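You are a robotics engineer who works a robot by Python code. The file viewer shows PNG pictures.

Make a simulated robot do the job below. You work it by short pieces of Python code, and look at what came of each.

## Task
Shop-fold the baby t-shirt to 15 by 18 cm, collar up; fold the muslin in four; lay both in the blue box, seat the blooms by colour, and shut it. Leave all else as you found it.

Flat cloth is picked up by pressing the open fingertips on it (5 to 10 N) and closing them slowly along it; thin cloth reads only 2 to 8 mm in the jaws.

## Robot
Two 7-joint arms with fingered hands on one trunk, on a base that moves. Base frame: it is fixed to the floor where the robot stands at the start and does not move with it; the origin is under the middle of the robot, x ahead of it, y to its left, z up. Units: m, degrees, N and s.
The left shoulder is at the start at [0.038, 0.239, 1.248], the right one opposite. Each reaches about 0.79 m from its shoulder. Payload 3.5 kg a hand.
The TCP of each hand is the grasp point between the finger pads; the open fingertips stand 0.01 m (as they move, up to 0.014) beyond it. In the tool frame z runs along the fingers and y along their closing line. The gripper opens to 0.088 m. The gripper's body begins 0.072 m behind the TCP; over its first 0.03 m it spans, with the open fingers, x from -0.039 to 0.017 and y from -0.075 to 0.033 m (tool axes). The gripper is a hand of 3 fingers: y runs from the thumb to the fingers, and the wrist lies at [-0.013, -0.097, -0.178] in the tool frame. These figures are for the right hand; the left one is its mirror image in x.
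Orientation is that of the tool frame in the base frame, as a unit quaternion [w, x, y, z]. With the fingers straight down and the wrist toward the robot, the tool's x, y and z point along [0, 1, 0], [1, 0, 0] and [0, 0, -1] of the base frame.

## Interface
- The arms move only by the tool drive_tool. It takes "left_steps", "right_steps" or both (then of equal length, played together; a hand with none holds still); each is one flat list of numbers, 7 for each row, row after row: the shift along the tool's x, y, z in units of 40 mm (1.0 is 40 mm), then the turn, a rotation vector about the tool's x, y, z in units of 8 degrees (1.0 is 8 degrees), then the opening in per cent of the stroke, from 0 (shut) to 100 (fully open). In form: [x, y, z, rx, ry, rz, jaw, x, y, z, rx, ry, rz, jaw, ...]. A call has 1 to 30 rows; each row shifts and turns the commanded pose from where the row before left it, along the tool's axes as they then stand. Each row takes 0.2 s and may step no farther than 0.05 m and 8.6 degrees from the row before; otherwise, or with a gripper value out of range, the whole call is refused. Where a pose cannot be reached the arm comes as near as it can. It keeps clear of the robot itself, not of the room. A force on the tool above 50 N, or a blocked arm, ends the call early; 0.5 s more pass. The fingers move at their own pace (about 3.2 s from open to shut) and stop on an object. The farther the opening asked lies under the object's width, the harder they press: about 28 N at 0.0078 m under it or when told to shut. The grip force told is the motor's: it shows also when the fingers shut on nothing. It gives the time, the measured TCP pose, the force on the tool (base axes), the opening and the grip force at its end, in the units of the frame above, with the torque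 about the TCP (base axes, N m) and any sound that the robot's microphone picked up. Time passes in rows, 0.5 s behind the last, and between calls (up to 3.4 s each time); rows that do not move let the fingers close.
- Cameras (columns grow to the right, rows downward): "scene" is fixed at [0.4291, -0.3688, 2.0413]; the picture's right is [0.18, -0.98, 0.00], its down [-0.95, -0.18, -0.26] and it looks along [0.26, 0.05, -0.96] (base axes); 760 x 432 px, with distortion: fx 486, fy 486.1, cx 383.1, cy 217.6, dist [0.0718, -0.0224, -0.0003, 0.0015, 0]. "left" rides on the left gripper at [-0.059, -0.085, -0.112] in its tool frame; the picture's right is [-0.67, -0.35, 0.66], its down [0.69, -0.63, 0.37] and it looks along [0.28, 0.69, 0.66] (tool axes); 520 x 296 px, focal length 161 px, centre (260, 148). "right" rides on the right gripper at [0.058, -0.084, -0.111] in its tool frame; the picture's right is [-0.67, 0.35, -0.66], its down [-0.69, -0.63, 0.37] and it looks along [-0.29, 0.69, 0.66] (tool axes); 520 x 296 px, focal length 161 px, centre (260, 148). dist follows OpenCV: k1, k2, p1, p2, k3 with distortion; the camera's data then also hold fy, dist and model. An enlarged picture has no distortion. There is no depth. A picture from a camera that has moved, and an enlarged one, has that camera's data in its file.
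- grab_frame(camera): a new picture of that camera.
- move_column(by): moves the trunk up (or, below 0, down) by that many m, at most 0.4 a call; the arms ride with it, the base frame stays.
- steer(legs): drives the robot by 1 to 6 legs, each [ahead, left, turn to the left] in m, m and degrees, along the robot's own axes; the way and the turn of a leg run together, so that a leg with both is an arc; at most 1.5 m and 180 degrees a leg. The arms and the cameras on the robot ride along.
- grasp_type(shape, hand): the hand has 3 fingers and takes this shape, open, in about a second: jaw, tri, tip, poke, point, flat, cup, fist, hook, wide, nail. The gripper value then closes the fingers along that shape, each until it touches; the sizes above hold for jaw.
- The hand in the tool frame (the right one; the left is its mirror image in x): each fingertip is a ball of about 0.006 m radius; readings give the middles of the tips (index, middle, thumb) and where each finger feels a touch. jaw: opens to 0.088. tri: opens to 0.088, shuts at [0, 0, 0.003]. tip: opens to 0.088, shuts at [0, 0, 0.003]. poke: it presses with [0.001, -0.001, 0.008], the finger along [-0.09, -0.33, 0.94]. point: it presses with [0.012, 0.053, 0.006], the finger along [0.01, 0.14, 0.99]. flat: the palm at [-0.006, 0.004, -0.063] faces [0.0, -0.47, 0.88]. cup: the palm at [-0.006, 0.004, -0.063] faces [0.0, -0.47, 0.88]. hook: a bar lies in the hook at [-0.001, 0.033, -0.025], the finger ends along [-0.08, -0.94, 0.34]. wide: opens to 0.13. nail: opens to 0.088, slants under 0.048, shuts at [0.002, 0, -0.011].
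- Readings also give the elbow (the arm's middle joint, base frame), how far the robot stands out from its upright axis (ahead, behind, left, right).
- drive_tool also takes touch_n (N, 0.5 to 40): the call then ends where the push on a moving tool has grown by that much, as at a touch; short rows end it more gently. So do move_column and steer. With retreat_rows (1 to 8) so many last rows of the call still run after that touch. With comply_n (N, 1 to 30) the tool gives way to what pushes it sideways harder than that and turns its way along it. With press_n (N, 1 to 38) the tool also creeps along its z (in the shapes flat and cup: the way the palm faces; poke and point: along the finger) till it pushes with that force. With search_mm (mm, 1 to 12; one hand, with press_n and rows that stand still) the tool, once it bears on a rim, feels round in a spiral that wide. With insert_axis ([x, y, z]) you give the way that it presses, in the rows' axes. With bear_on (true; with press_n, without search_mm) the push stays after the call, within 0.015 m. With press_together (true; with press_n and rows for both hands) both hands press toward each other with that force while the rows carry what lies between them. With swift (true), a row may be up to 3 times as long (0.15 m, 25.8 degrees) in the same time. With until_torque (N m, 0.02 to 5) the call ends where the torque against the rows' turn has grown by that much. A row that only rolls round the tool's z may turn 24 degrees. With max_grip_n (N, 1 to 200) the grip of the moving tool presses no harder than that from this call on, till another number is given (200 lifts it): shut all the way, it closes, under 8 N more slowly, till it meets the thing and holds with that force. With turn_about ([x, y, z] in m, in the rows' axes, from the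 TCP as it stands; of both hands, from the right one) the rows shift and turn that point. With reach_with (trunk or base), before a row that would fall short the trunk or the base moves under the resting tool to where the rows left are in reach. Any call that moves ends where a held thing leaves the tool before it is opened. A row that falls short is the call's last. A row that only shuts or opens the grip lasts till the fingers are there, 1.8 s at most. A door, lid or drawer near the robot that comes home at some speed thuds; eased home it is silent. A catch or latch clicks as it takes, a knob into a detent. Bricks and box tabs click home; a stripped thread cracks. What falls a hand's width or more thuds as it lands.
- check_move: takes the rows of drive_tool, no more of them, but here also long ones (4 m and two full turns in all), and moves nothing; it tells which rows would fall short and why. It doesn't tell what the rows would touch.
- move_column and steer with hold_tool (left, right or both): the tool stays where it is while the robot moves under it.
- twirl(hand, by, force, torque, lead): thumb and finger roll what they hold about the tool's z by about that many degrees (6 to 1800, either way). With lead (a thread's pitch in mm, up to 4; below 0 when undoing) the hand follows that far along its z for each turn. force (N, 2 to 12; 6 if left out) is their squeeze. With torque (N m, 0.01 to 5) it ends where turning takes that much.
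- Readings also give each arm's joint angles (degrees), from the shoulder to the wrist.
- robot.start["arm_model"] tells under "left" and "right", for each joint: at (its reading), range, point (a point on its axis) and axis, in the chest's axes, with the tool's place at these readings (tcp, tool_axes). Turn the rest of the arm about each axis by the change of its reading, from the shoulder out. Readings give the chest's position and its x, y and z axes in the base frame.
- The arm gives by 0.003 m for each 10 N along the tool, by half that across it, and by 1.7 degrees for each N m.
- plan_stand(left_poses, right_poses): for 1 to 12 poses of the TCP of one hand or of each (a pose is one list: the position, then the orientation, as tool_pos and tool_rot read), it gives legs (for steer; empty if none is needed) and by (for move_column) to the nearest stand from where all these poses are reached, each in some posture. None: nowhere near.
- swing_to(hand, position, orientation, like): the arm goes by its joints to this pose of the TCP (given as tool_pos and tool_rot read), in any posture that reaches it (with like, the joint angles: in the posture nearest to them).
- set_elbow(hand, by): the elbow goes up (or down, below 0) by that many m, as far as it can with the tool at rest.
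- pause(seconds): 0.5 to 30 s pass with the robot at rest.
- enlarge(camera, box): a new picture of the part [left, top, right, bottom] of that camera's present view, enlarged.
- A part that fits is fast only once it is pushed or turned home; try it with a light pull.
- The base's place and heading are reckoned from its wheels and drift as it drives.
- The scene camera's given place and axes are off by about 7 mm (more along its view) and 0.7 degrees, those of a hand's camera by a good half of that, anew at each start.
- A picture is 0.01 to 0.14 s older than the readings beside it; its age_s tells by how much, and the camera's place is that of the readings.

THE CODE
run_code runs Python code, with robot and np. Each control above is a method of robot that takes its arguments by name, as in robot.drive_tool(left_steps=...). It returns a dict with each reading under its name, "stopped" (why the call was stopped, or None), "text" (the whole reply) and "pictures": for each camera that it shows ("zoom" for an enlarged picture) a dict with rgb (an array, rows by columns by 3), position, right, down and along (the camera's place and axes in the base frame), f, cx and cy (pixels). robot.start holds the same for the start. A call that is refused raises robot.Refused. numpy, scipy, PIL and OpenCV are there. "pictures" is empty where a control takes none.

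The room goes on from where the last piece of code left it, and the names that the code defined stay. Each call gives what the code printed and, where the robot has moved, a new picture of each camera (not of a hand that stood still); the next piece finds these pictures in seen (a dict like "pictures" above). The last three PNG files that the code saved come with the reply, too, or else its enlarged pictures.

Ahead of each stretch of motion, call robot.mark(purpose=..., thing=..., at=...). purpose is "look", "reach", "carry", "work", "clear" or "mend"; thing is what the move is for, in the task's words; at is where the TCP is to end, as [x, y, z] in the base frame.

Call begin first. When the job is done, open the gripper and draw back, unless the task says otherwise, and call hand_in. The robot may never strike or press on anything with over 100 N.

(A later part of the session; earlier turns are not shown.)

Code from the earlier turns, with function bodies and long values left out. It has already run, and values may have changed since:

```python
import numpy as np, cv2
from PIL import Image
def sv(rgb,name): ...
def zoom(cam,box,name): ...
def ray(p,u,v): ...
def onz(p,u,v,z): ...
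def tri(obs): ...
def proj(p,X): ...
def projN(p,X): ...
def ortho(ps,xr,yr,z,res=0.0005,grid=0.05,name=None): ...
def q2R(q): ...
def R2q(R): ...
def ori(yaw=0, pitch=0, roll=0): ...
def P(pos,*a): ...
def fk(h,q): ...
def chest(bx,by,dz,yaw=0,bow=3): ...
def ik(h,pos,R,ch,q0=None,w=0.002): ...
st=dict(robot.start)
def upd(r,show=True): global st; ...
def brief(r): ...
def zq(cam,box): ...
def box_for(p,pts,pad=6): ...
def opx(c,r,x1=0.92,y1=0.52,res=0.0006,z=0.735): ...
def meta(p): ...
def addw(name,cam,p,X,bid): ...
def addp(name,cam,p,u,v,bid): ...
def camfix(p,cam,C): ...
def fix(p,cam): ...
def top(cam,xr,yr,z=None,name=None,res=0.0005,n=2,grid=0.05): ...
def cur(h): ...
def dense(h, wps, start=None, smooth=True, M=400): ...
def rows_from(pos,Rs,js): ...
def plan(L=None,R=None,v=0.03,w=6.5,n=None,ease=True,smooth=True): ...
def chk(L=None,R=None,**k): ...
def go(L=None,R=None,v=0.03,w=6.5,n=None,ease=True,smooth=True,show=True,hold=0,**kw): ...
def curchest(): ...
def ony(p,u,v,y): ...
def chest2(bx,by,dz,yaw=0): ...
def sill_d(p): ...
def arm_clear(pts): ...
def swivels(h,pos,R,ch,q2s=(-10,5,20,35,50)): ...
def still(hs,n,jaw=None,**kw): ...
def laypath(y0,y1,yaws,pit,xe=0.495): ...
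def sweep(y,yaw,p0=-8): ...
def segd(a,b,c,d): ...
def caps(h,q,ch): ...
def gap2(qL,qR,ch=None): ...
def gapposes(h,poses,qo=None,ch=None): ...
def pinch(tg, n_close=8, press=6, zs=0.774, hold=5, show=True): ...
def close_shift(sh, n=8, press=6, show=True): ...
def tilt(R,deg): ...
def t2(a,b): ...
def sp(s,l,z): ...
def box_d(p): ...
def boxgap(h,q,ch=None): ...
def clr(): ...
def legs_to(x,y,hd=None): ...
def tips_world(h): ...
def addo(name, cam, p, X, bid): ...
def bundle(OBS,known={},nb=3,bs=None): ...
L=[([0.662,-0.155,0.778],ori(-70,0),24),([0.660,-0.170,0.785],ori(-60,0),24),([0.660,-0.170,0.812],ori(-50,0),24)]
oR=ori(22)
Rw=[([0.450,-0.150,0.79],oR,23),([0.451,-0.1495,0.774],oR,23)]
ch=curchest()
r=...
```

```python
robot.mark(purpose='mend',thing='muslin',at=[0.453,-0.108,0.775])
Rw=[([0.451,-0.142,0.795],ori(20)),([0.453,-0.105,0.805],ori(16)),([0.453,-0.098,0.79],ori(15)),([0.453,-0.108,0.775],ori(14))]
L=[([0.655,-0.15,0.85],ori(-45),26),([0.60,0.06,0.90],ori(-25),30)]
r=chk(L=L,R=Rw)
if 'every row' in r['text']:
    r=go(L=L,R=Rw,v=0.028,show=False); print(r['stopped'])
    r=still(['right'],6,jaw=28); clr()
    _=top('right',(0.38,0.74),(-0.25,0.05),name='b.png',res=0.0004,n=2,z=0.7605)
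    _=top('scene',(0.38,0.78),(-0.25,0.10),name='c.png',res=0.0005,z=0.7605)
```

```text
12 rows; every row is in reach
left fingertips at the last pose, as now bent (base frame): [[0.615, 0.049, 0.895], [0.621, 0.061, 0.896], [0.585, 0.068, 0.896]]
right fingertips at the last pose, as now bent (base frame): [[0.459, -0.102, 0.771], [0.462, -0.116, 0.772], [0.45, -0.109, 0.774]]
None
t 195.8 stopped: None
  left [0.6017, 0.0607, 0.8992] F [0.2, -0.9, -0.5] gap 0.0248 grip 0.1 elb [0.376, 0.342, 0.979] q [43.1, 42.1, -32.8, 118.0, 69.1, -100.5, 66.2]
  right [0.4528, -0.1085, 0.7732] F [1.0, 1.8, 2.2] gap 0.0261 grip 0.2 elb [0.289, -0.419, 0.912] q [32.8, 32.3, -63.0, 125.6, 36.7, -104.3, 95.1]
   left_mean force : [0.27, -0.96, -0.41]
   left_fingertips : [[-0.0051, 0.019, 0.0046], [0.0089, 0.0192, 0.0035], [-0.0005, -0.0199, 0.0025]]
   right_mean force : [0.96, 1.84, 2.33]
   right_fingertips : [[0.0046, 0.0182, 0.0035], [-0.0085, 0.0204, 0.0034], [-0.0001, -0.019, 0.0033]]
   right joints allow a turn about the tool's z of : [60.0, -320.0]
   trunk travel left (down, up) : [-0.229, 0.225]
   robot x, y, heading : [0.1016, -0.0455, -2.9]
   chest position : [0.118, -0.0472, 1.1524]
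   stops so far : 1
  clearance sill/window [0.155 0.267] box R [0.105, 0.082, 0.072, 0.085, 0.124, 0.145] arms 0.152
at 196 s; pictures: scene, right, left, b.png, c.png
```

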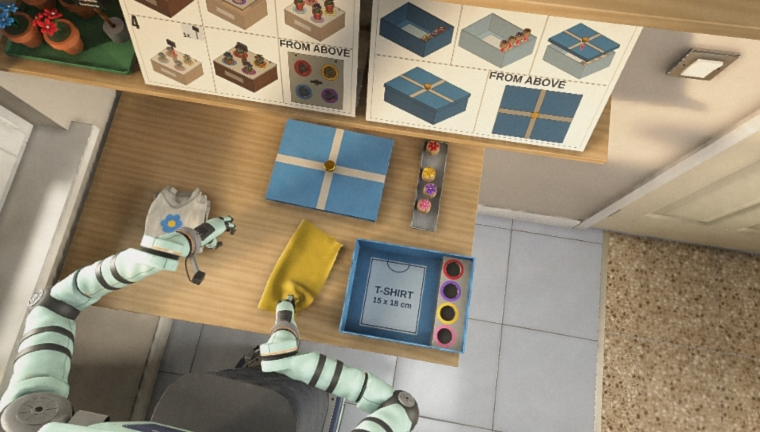

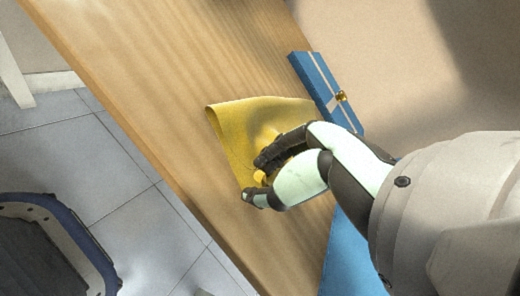

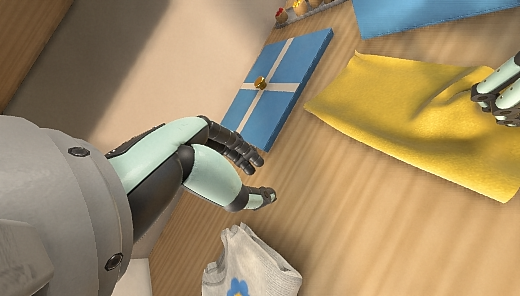

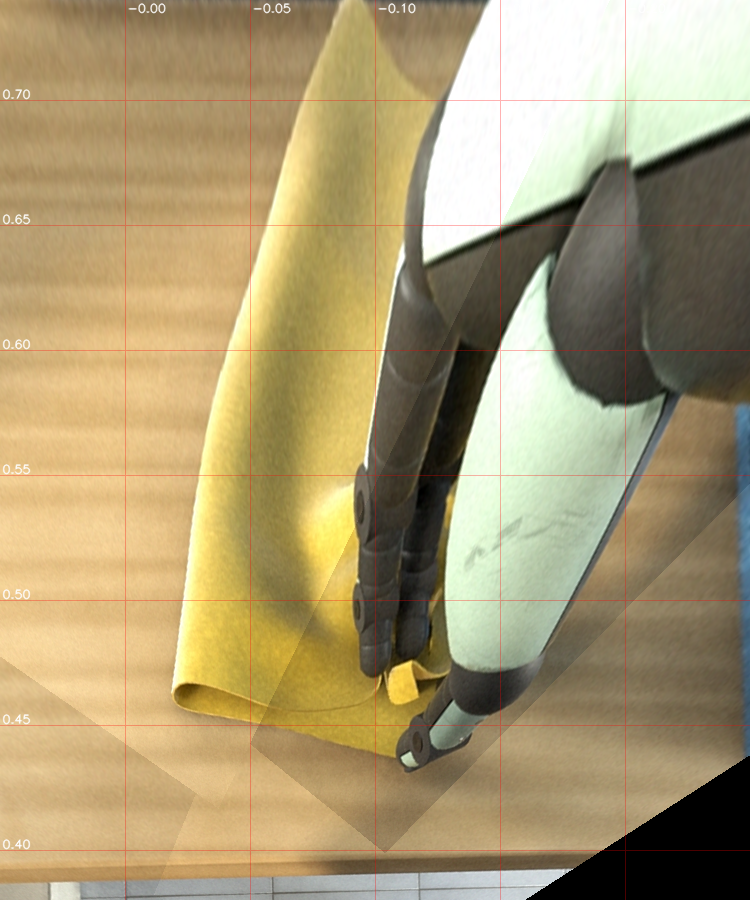

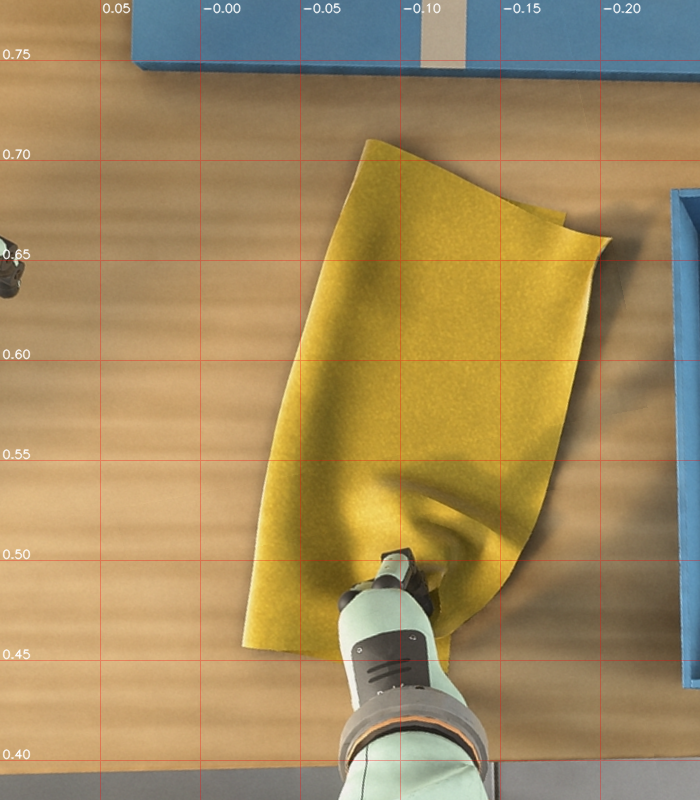

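```python
robot.mark(purpose='mend',thing='muslin',at=[0.592,-0.066,0.771])
oR=ori(-14)
Rw=[([0.458,-0.108,0.80],ori(10),45),([0.53,-0.10,0.815],ori(-5),80),([0.585,-0.095,0.795],oR,100),([0.585,-0.095,0.776],oR,100)]
r=chk(R=Rw)
if 'every row' in r['text']:
    r=go(R=Rw,v=0.018,show=False); print(r['stopped']); clr()
    _=top('scene',(0.38,0.78),(-0.25,0.10),name='a.png',res=0.0005,z=0.7605)
    r=still(['right'],5,press_n=3,show=False); print(st['right_tool_pos'],st['right_contact_force'],r['stopped'])
    p,_R=cur('right')
    r=go(R=[(p+[0.007,0.028,0],None)],n=6,press_n=3); print(r['text'][-200:])
    _=top('right',(0.38,0.74),(-0.25,0.05),name='b.png',res=0.0004,n=2,z=0.7605)
    _=top('scene',(0.38,0.78),(-0.25,0.10),name='c.png',res=0.0005,z=0.7605)
```

```text
9 rows; every row is in reach
right fingertips at the last pose, as now bent (base frame): [[0.604, -0.094, 0.774], [0.604, -0.109, 0.774], [0.567, -0.09, 0.774]]
None
  clearance sill/window [0.155 0.266] box R [0.058, 0.036, 0.104, 0.111, 0.138, 0.179] arms 0.063
[0.5855, -0.0951, 0.7738] [1.0, -0.4, 1.2] None
t 202.3 stopped: None
  left [0.6016, 0.061, 0.8991] F [0.2, -0.8, -0.4] gap 0.0248 grip 0.1 elb [0.376, 0.342, 0.979] q [43.1, 42.1, -32.8, 118.1, 69.1, -100.5, 66.2]
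  right [0.5922, -0.0671, 0.77] F [1.8, -2.3, 3.1] gap 0.0866 grip 0.0 elb [0.349, -0.304, 0.918] q [44.9, 11.1, -52.8, 90.6, 35.7, -110.9, 109.5]
   left_fingertips : [[-0.0051, 0.019, 0.0046], [0.0089, 0.0192, 0.0035], [-0.0005, -0.0199, 0.0025]]
   right_fingertips : [[0.0048, 0.0464, 0.0028], [-0.0094, 0.0503, 0.0022], [-0.0011, -0.0498, 0.0]]
   right joints allow a turn about the tool's z of : [40.0, -160.0]
   trunk travel left (down, up) : [-0.229, 0.225]
   robot x, y, heading : [0.1016, -0.0455, -2.9]
   chest position : [0.1182, -0.0468, 1.1524]
   stops so far : 1
455, -2.9]
stands out: [0.55, 0.26, 0.48, 0.31]
chest position: [0.1182, -0.0468, 1.1524]
chest axes: [[0.9893, -0.0492, -0.1374], [0.0495, 0.9988, -0.0006], [0.1373, -0.0062, 0.9905]]
stops so far: 1
at 202 s; pictures: scene, right, a.png, b.png, c.png
```

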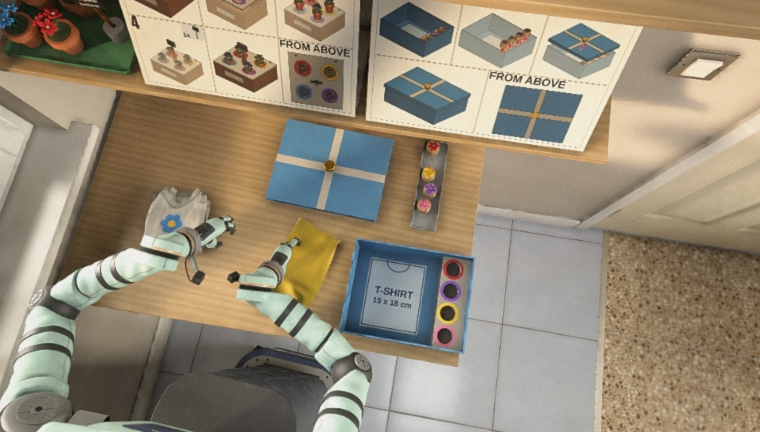

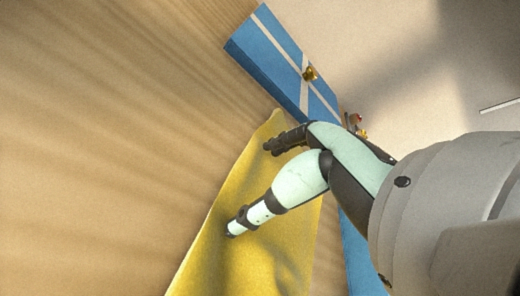

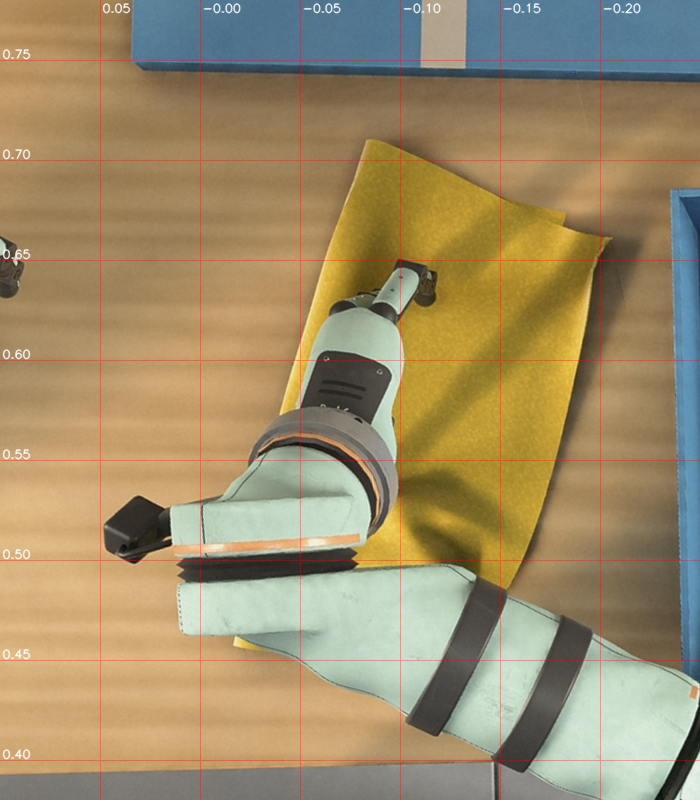

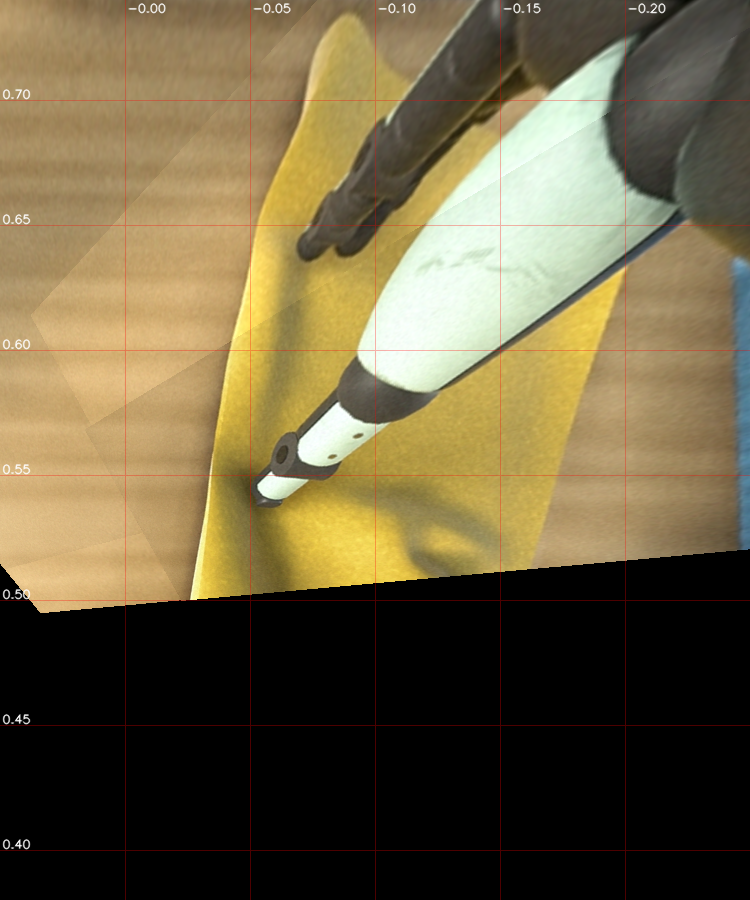

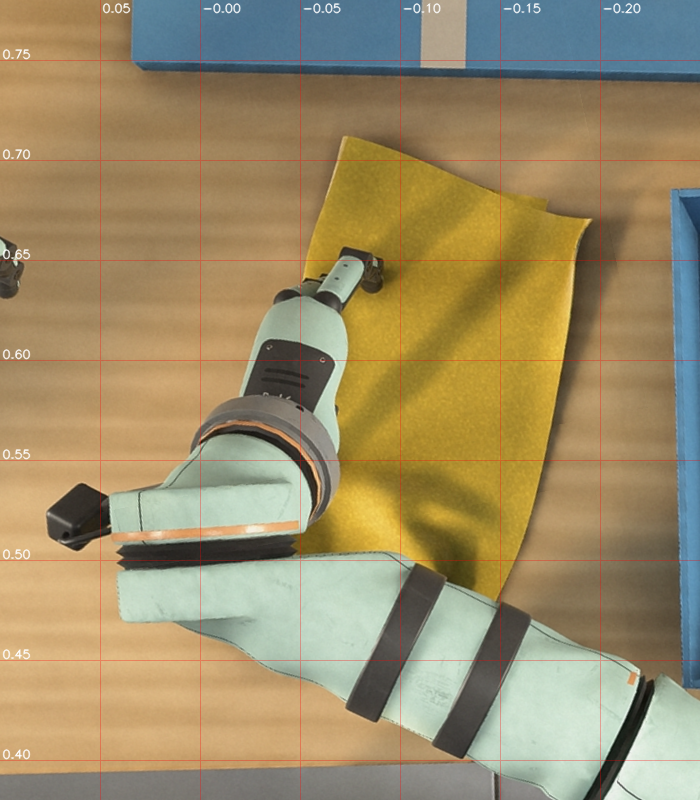

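```python
p,_R=cur('right')
tg=([0.577,-0.027,p[2]],ori(-1))
print(gapposes('right',[tg]))
robot.mark(purpose='mend',thing='muslin',at=tg[0])
r=go(R=[tg],v=0.008,press_n=4); clr()
r=go(R=[([0.572,-0.04,0.81],ori(3),85),([0.47,-0.12,0.83],ori(45),40),([0.445,-0.125,0.81],ori(60),24)],v=0.025); clr()
_=top('right',(0.38,0.74),(-0.25,0.05),name='b.png',res=0.0004,n=2,z=0.7605)
_=top('left',(0.38,0.74),(-0.25,0.05),name='a.png',res=0.0004,n=2,z=0.7605)
_=top('scene',(0.38,0.78),(-0.25,0.10),name='c.png',res=0.0005,z=0.7605)
```

```text
[(0.0, 0.031)]
t 204.4 stopped: None
  left [0.6016, 0.061, 0.8991] F [0.3, -0.8, -0.4] gap 0.0248 grip 0.1 elb [0.376, 0.342, 0.979] q [43.1, 42.1, -32.8, 118.1, 69.1, -100.5, 66.2]
  right [0.5779, -0.0267, 0.7706] F [1.7, -1.5, 5.1] gap 0.0853 grip 0.0 elb [0.357, -0.297, 0.924] q [47.2, 10.3, -57.1, 90.8, 36.3, -104.0, 101.1]
   left_fingertips : [[-0.0051, 0.019, 0.0046], [0.0089, 0.0192, 0.0035], [-0.0005, -0.0199, 0.0025]]
   right_fingertips : [[0.005, 0.0489, 0.0024], [-0.0094, 0.0503, 0.0022], [-0.0011, -0.0498, 0.0]]
   right joints allow a turn about the tool's z of : [40.0, -150.0]
   trunk travel left (down, up) : [-0.229, 0.225]
   robot x, y, heading : [0.1016, -0.0455, -2.9]
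   chest position : [0.1182, -0.0467, 1.1523]
   stops so far : 1
  clearance sill/window [0.155 0.266] box R [0.051, 0.042, 0.159, 0.173, 0.207, 0.228] arms 0.027
t 207.5 stopped: None
  left [0.6017, 0.0604, 0.8992] F [0.4, -0.9, -0.3] gap 0.0248 grip 0.0 elb [0.376, 0.342, 0.979] q [43.1, 42.1, -32.8, 118.1, 69.1, -100.5, 66.2]
  right [0.4455, -0.1259, 0.8093] F [1.6, 0.7, 2.1] gap 0.0233 grip 9.2 elb [0.307, -0.485, 0.977] q [39.2, 48.6, -57.3, 128.6, 61.8, -70.8, 35.5]
   left_fingertips : [[-0.0051, 0.019, 0.0046], [0.0089, 0.0192, 0.0035], [-0.0005, -0.0199, 0.0025]]
   right_fingertips : [[0.0044, 0.0149, 0.0029], [-0.0092, 0.0171, 0.0025], [0.0004, -0.017, 0.002]]
   right joints allow a turn about the tool's z of : [100.0, -270.0]
   trunk travel left (down, up) : [-0.229, 0.225]
   robot x, y, heading : [0.1016, -0.0455, -2.9]
   chest position : [0.1183, -0.0476, 1.1523]
   stops so far : 1
  clearance sill/window [0.156 0.267] box R [0.123, 0.088, 0.052, 0.065, 0.107, 0.102] arms 0.165
at 207 s; pictures: scene, right, b.png, a.png, c.png
```

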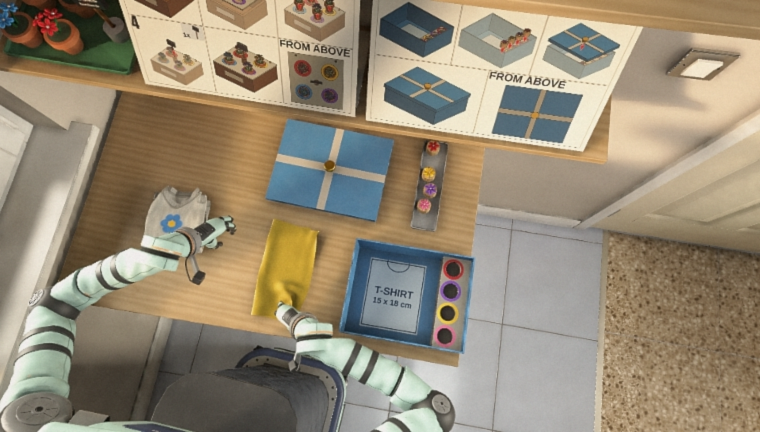

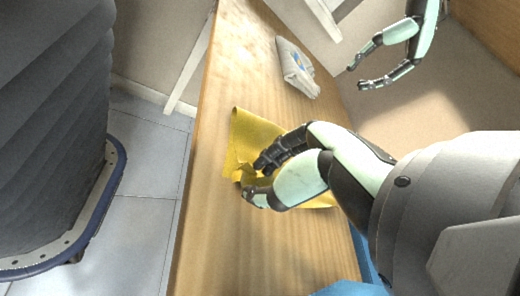

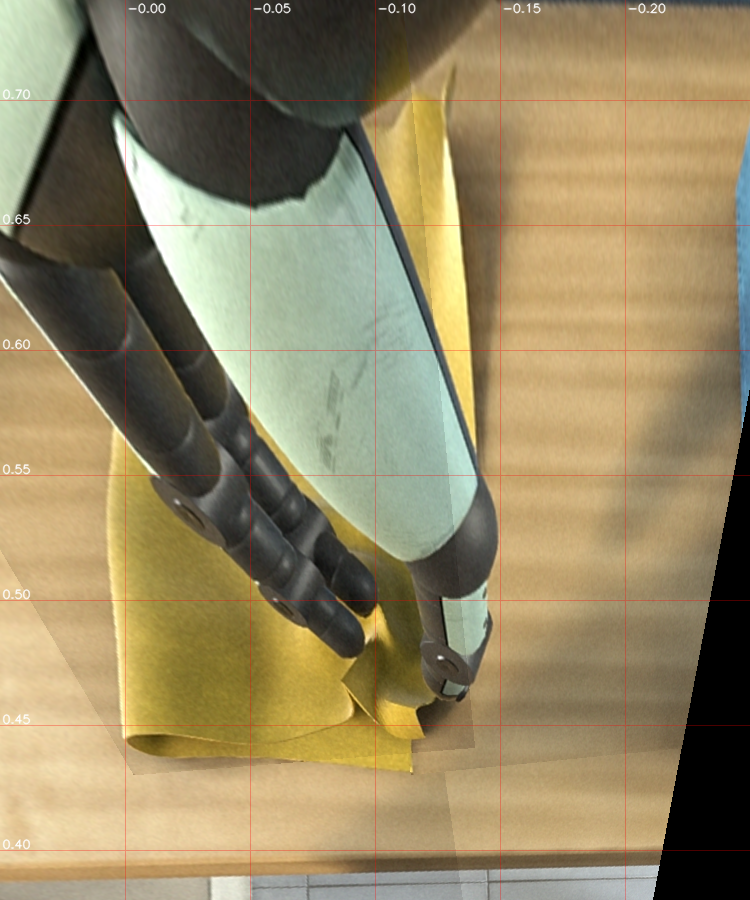

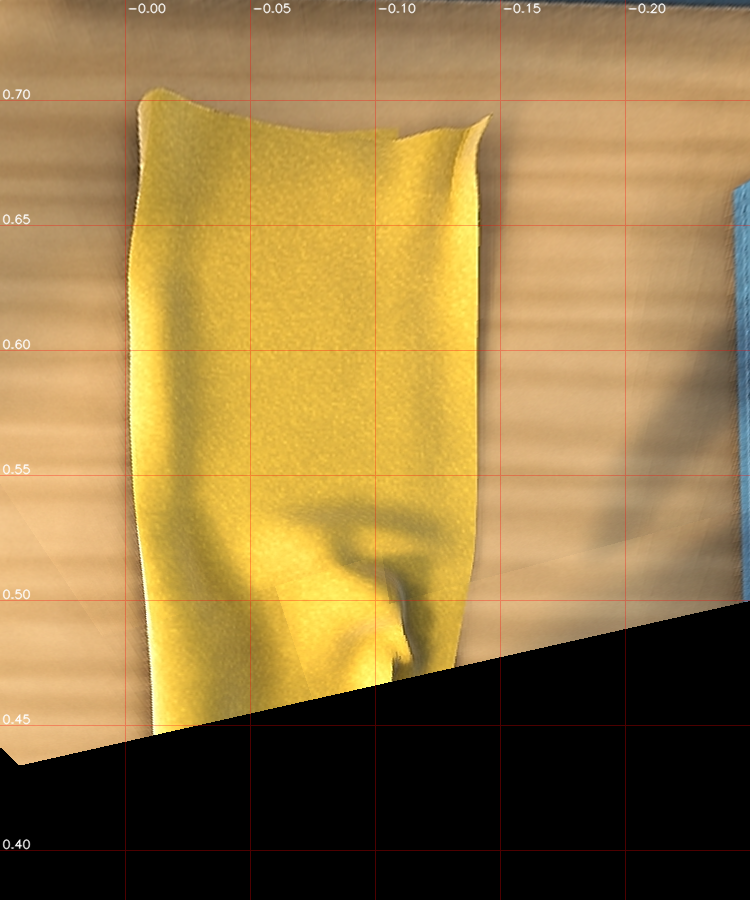

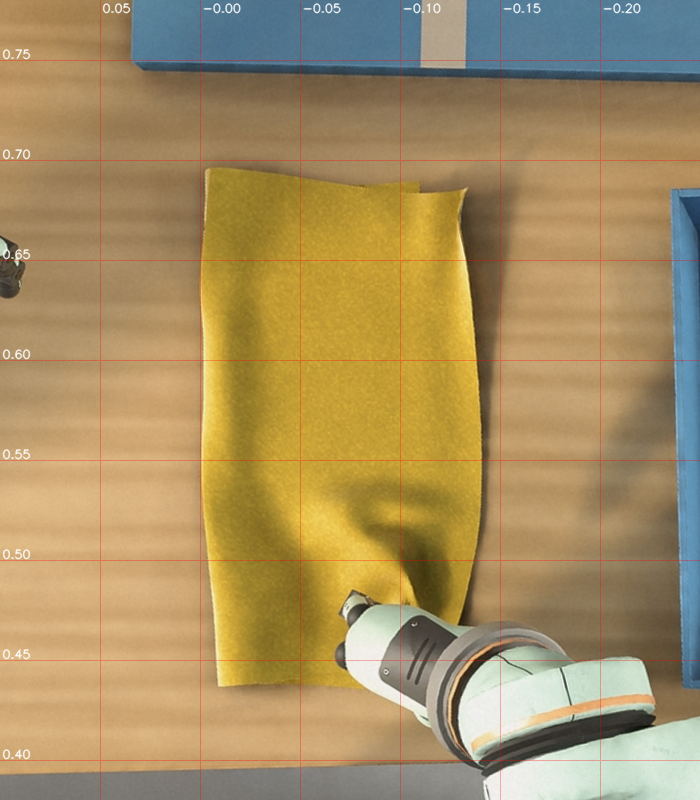

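```python
zR=zoom('right',[205,135,285,205],'b.png'); Image.open('b.png').resize((1040,592),Image.BICUBIC).save('b.png')
zL=zoom('left',[400,60,520,180],'a.png'); Image.open('a.png').resize((1040,592),Image.BICUBIC).save('a.png')
```

```text
(296, 520, 3)
(296, 520, 3)
at 207 s; pictures: b.png, a.png
```

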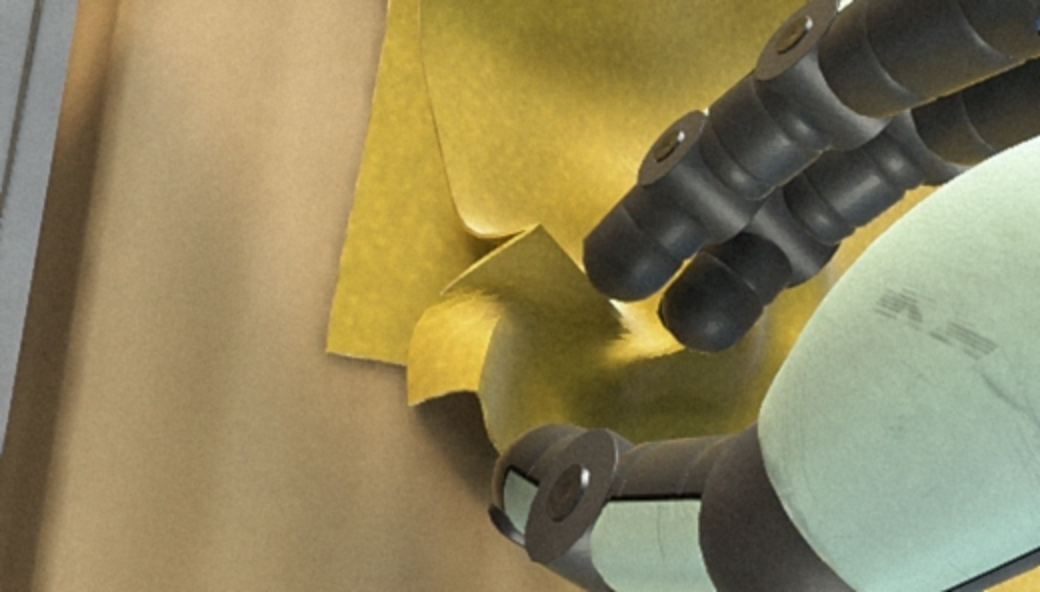

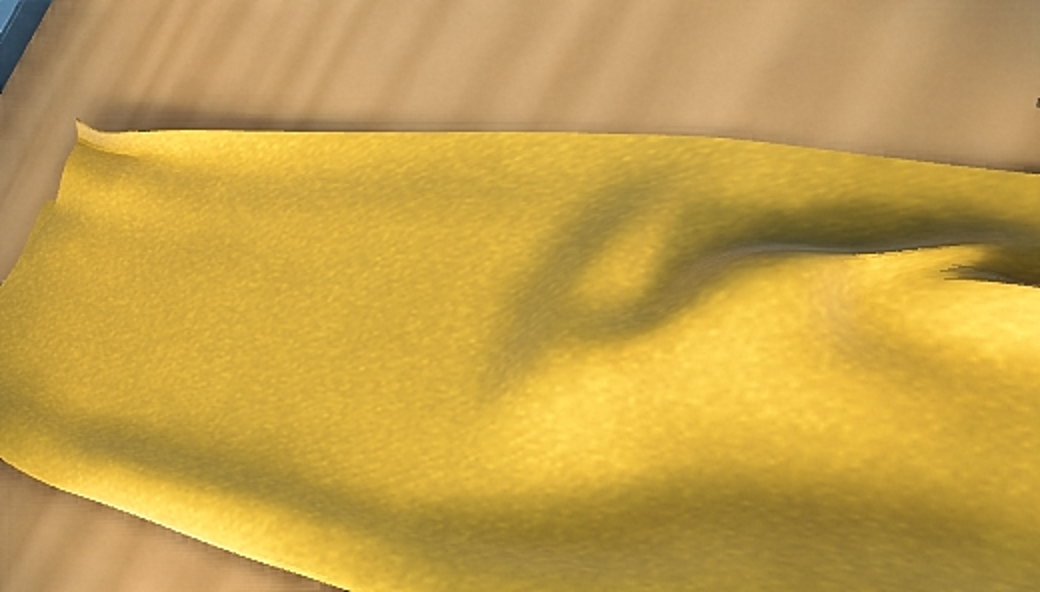

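```python
oL,oR=ori(-85),ori(78)
L=[([0.66,-0.09,0.85],ori(-65),24),([0.666,-0.134,0.80],oL,22),([0.666,-0.135,0.773],oL,22)]
Rw=[([0.475,-0.131,0.80],ori(72),20),([0.485,-0.133,0.788],oR,18),([0.485,-0.1335,0.773],oR,18)]
ch=curchest(); print([min(boxgap('right',q,ch)) for q,pts in swivels('right',[0.485,-0.1335,0.768],oR,ch,(30,45,55))])
qL=ik('left',[0.666,-0.135,0.769],oL,ch,q0=st['left_joint angles'])[0]; qR=ik('right',[0.485,-0.1335,0.769],oR,ch,q0=st['right_joint angles'])[0]; print(gap2(qL,qR),boxgap('right',qR))
r=chk(L=L,R=Rw)
```

```text
[0.015, 0.015, 0.014]
0.09204519860005728 [0.111, 0.04, 0.015, 0.043, 0.099, 0.033]
14 rows; every row is in reach
left fingertips at the last pose, as now bent (base frame): [[0.662, -0.155, 0.77], [0.676, -0.154, 0.771], [0.664, -0.116, 0.771]]
right fingertips at the last pose, as now bent (base frame): [[0.483, -0.118, 0.77], [0.497, -0.119, 0.771], [0.48, -0.15, 0.771]]
at 207 s; pictures: scene
```

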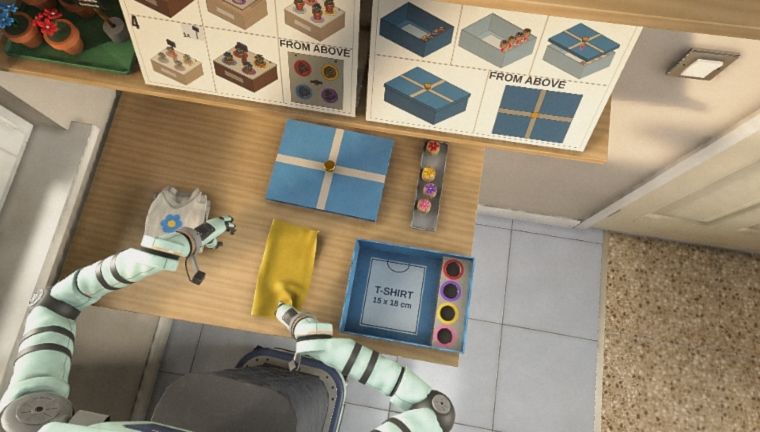

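```python
oR=ori(66)
Rw=[([0.472,-0.131,0.803],ori(64),20),([0.484,-0.133,0.788],oR,18),([0.484,-0.134,0.773],oR,18)]
robot.mark(purpose='mend',thing='muslin',at=[0.666,-0.135,0.769])
r=go(L=L,R=Rw,v=0.028,show=False); print(r['stopped']); clr()
if not r['stopped']:
    zL=zoom('left',[200,110,340,230],'a.png'); zR=zoom('right',[180,110,320,230],'b.png')
    r=still(['left','right'],5,press_n=4,show=False); print(st['left_tool_pos'],st['left_contact_force'],st['right_tool_pos'],st['right_contact_force'],r['stopped'])
    r=still(['left','right'],7,jaw=0,press_n=4,max_grip_n=8)
    zL=zoom('left',[200,110,340,230],'c.png'); zR=zoom('right',[180,110,320,230],'d.png')
    Image.fromarray(np.vstack([np.hstack([np.array(Image.open(n+'.png')) for n in row]) for row in('ab','cd')])).save('e.png')
    _=top('scene',(0.38,0.78),(-0.25,0.10),name='f.png',res=0.0005,z=0.7605)
    import os; [os.remove(n+'.png') for n in 'abcd']
```

```text
None
  clearance sill/window [0.354 0.433] box R [0.117, 0.047, 0.02, 0.043, 0.098, 0.051] arms 0.097
(296, 520, 3)
(296, 520, 3)
[0.6656, -0.1354, 0.7699] [-0.8, 1.4, 4.3] [0.4833, -0.1344, 0.771] [3.7, 0.0, 2.8] None
t 216.3 stopped: None
  left [0.6658, -0.1359, 0.7685] F [-0.6, 0.1, 3.5] gap 0.0068 grip 8.4 elb [0.437, 0.1271, 0.999] q [64.9, 5.0, -38.6, 40.8, 89.4, -70.8, -36.2]
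  right [0.4835, -0.1348, 0.7701] F [1.3, 0.8, 3.4] gap 0.0029 grip 8.3 elb [0.316, -0.479, 0.978] q [41.0, 47.3, -59.0, 115.1, 67.9, -59.4, 15.4]
   left_mean force : [-0.48, 0.48, 3.55]
   left_fingertips : [[-0.0048, 0.0049, 0.0018], [0.0089, 0.0081, 0.0021], [0.0, -0.0044, 0.0009]]
   left_touch : [[-0.0077, 0.006, 0.0088], None, None]
   right_mean force : [2.64, 0.41, 3.74]
   right_fingertips : [[0.0046, 0.0043, 0.0023], [-0.0096, 0.005, 0.0019], [0.0001, -0.003, 0.0006]]
   left joints allow a turn about the tool's z of : [10.0, -110.0]
   right joints allow a turn about the tool's z of : [110.0, -250.0]
   trunk travel left (down, up) : [-0.229, 0.225]
   robot x, y, heading : [0.1016, -0.0454, -2.9]
   chest position : [0.1182, -0.0484, 1.1523]
   stops so far : 1
(296, 520, 3)
(296, 520, 3)
at 216 s; pictures: scene, right, left, e.png, f.png
```

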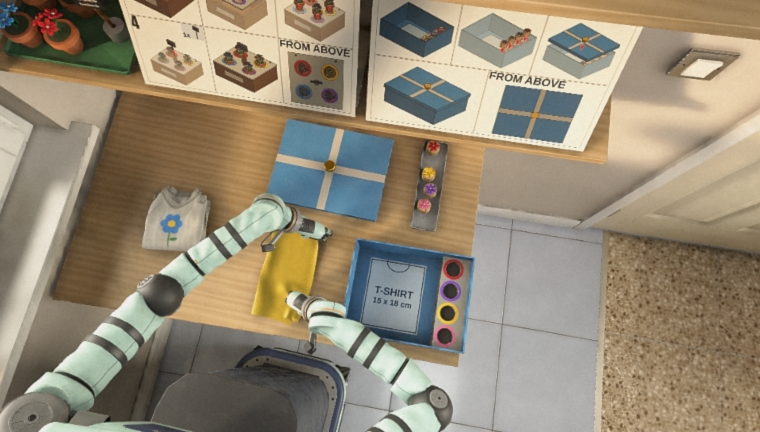

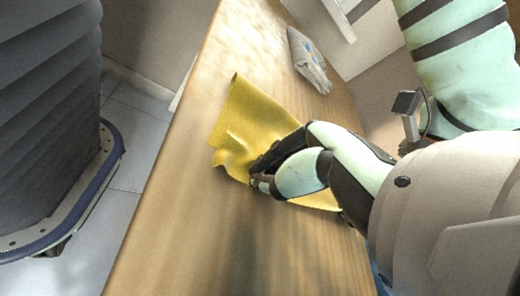

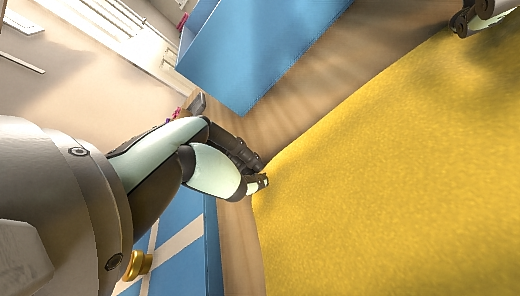

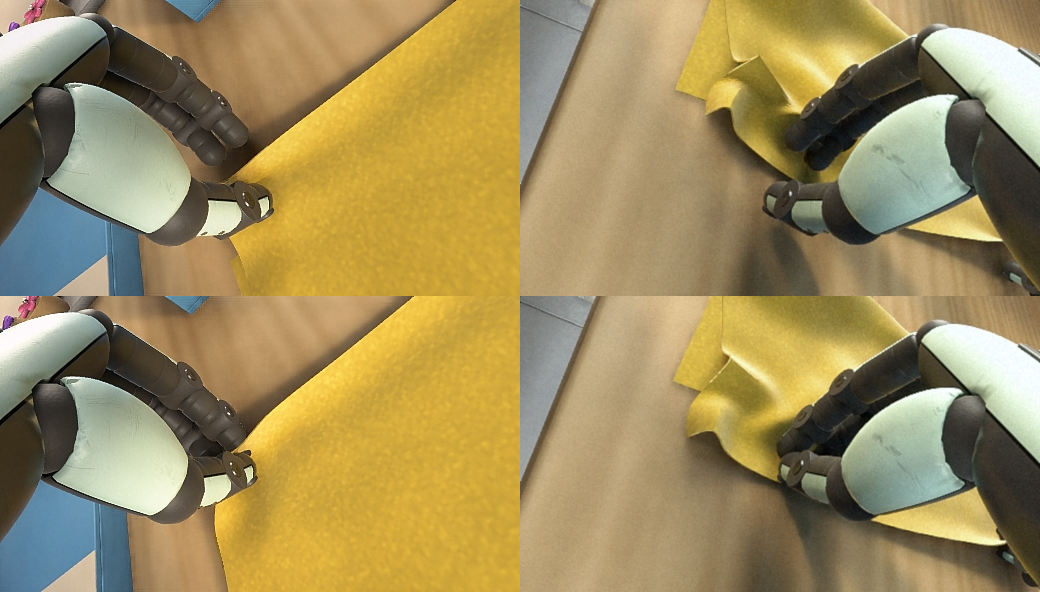

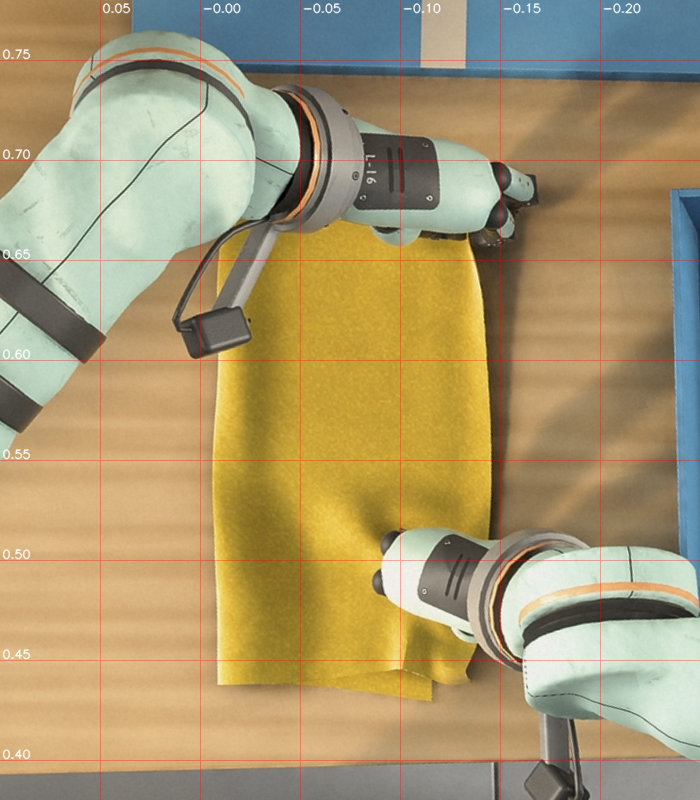

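```python
robot.mark(purpose='work',thing='muslin',at=[0.666,-0.10,0.774])
ys=[-0.118,-0.075,-0.02,0.012]; zs=[0.805,0.848,0.868,0.862]
L=[([0.666,y,z],ori(yw)) for y,z,yw in zip(ys,zs,[-85,-86,-87,-88])]
Rw=[([0.483,y,z],ori(yw)) for y,z,yw in zip(ys,zs,[68,73,78,80])]
r=chk(L=L,R=Rw,v=0.018)
if 'every row' in r['text']:
    r=go(L=L,R=Rw,v=0.018); clr()
    _=top('scene',(0.38,0.78),(-0.25,0.10),name='c.png',res=0.0005,z=0.7605)
    _=top('right',(0.38,0.74),(-0.20,0.10),name='b.png',res=0.0005,n=2,z=0.7605)
```

```text
14 rows; every row is in reach
left fingertips at the last pose, as now bent (base frame): [[0.661, 0.007, 0.858], [0.675, 0.005, 0.858], [0.665, 0.016, 0.859]]
right fingertips at the last pose, as now bent (base frame): [[0.48, 0.019, 0.857], [0.493, 0.017, 0.858], [0.483, 0.011, 0.859]]
t 217.2 stopped: stopped in row 3 (right hand): the held thing left the tool; the commanded pose is now the measured one
  left [0.6659, -0.1249, 0.7889] F [-0.9, -0.5, -1.9] gap 0.0062 grip 8.0 elb [0.439, 0.147, 0.996] q [63.7, 8.6, -38.8, 48.7, 89.8, -74.6, -30.3]
  right [0.4832, -0.1249, 0.7908] F [1.0, -2.1, -1.0] gap 0.0 grip 5.2 elb [0.328, -0.475, 0.986] q [43.9, 47.1, -59.0, 117.4, 69.9, -63.1, 18.8]
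   left_fingertips : [[-0.0052, 0.0063, 0.003], [0.0089, 0.0081, 0.0021], [0.0, -0.0044, 0.0009]]
   right_fingertips : [[0.0049, 0.0045, 0.0045], [-0.0094, 0.0031, 0.0023], [-0.0001, -0.0048, 0.0024]]
   left joints allow a turn about the tool's z of : [20.0, -120.0]
   right joints allow a turn about the tool's z of : [110.0, -250.0]
   trunk travel left (down, up) : [-0.229, 0.225]
   robot x, y, heading : [0.1016, -0.0454, -2.9]
   chest position : [0.1188, -0.048, 1.1523]
   stops so far : 1
   stopped in row 3 (right hand) : the held thing left the tool; the commanded pose is now the measured one
  clearance sill/window [0.339 0.428] box R [0.114, 0.065, 0.039, 0.058, 0.108, 0.07] arms 0.096
at 217 s; pictures: scene, right, left, c.png, b.png
```

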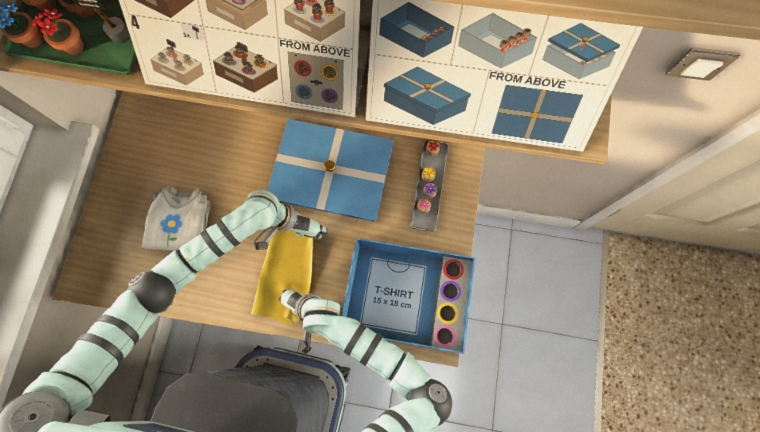

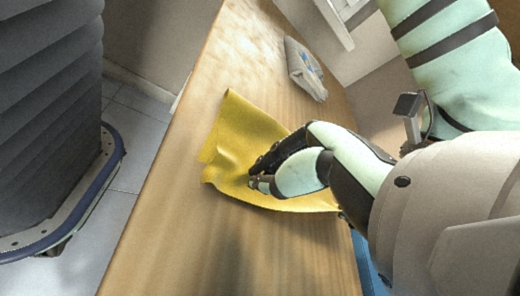

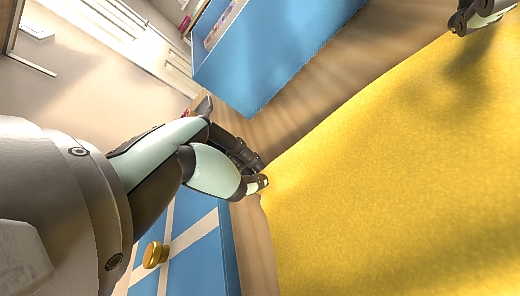

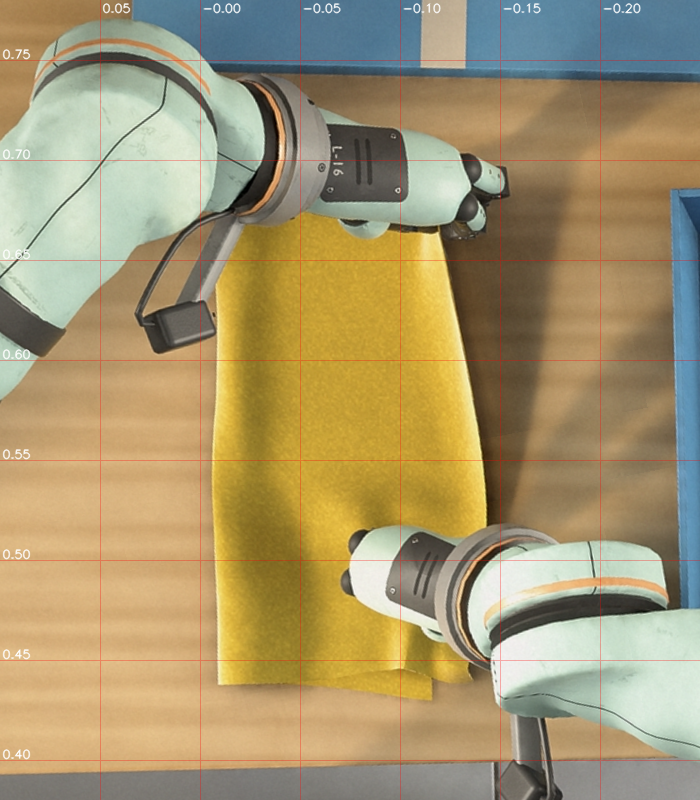

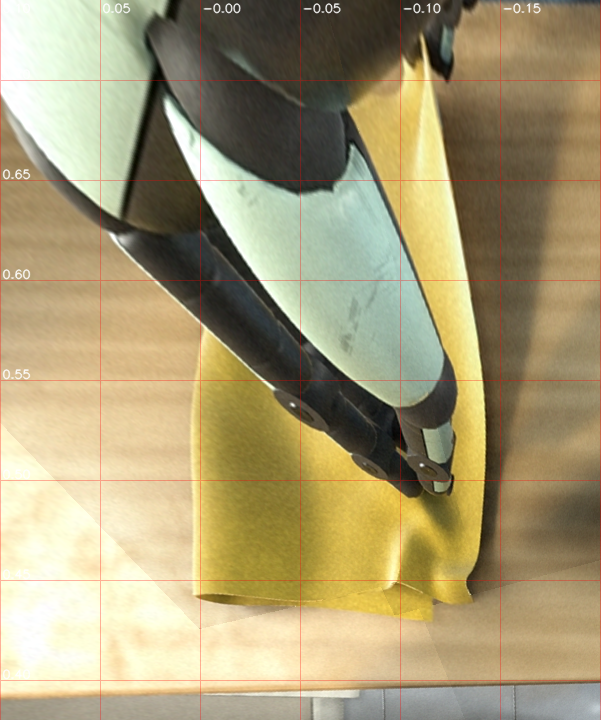

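```python
oR=ori(70)
robot.mark(purpose='mend',thing='muslin',at=[0.458,-0.131,0.769])
Rw=[([0.465,-0.130,0.795],oR,30,0.6),([0.458,-0.131,0.773],oR,30,1)]
r=go(R=Rw,n=8,show=False); print(r['stopped']); clr()
if not r['stopped']:
    zR=zoom('right',[180,110,320,230],'a.png')
    r=still(['right'],5,press_n=5,show=False); print(st['right_tool_pos'],st['right_contact_force'],r['stopped'])
    r=close_shift({'right':0.011},n=9,press=5)
    zR=zoom('right',[180,110,320,230],'b.png')
    _=top('scene',(0.38,0.78),(-0.25,0.10),name='f.png',res=0.0005,z=0.7605)
```

```text
None
  clearance sill/window [0.34  0.428] box R [0.121, 0.047, 0.022, 0.046, 0.101, 0.058] arms 0.123
(296, 520, 3)
[0.458, -0.1311, 0.7708] [1.6, 0.0, 4.6] None
t 222.9 stopped: None
  left [0.6658, -0.1254, 0.7888] F [-1.2, -0.3, -1.9] gap 0.007 grip 8.0 elb [0.439, 0.146, 0.996] q [63.8, 8.5, -38.8, 48.5, 89.9, -74.6, -30.5]
  right [0.4613, -0.1211, 0.77] F [0.8, -2.5, 4.5] gap 0.0137 grip 8.5 elb [0.316, -0.475, 0.974] q [40.9, 46.4, -60.8, 117.7, 67.0, -60.8, 15.6]
   left_fingertips : [[-0.0052, 0.0063, 0.003], [0.0089, 0.0081, 0.0021], [-0.0006, -0.0028, 0.0001]]
   right_fingertips : [[0.004, 0.0093, 0.0016], [-0.009, 0.0096, 0.0017], [0.0011, -0.0062, 0.0004]]
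   right joints allow a turn about the tool's z of : [110.0, -250.0]
   trunk travel left (down, up) : [-0.229, 0.225]
   robot x, y, heading : [0.1016, -0.0455, -2.9]
   chest position : [0.1185, -0.0484, 1.1523]
   stops so far : 1
(296, 520, 3)
at 223 s; pictures: scene, right, a.png, b.png, f.png
```

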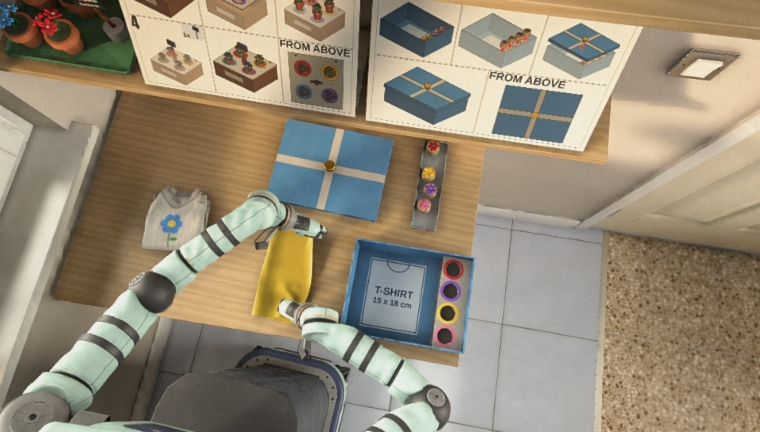

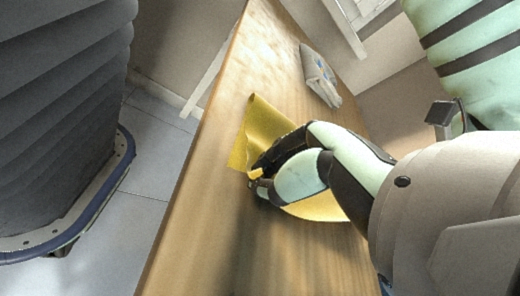

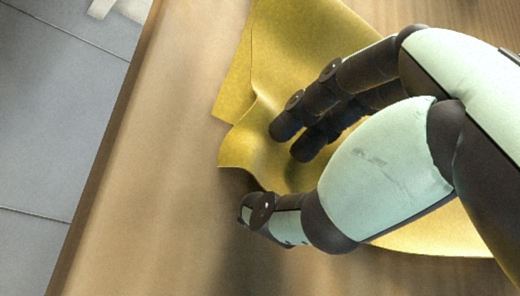

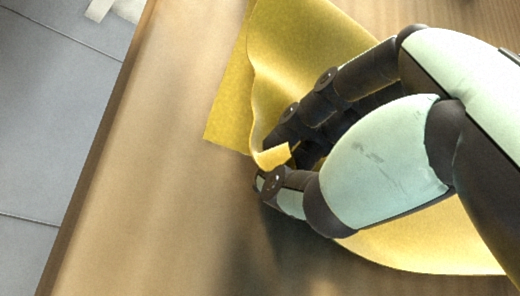

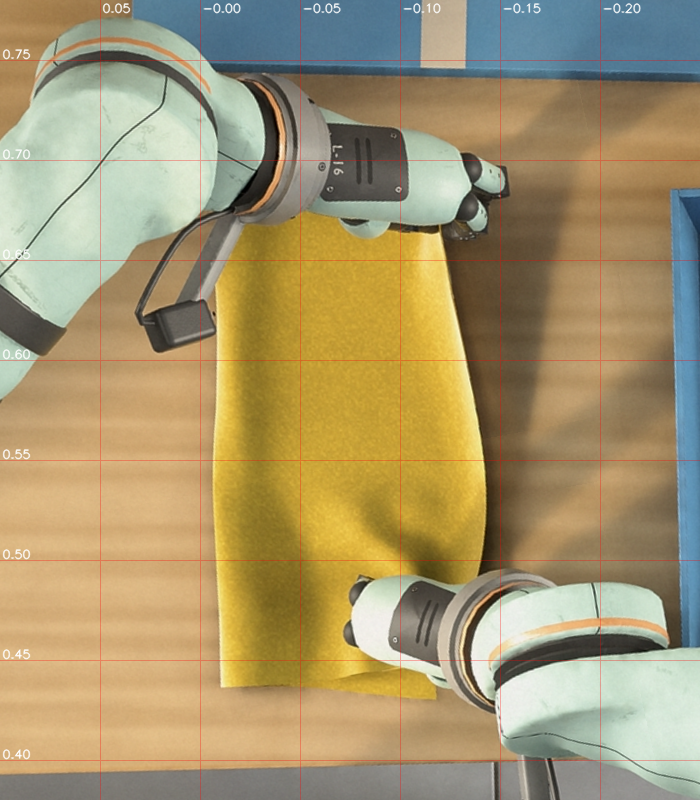

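```python
import inspect
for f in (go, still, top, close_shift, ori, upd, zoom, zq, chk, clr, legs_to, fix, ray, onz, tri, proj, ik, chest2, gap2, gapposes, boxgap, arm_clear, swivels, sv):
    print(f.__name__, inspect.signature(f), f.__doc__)
print({k:v for k,v in st.items() if k in ('left_tool_pos','right_tool_pos','left_finger_gap','right_finger_gap','time_s')})
p=robot.grab_frame(camera='scene')['pictures']['scene']
top('scene',(0.36,0.80),(-0.28,0.36),z=0.765,name='a.png')
zoom('left',[130,60,390,230],'b.png')
zoom('right',[130,60,390,230],'c.png')
```

```text
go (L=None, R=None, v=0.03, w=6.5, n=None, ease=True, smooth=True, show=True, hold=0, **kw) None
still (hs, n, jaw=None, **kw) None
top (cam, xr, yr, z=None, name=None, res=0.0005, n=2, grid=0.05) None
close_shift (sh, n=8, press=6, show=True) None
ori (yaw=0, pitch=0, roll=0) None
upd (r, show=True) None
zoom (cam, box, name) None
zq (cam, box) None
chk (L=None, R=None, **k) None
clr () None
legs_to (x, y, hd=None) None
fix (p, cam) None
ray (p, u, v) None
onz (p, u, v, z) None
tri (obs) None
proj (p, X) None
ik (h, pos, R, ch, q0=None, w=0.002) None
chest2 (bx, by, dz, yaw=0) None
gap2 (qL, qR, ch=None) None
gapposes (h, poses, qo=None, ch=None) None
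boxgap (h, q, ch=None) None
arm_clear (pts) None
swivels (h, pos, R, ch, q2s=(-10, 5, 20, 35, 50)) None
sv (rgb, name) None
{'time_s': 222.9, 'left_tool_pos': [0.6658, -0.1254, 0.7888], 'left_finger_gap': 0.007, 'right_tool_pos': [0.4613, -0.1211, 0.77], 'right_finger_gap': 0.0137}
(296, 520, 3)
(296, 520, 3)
at 223 s; pictures: a.png, b.png, c.png
```

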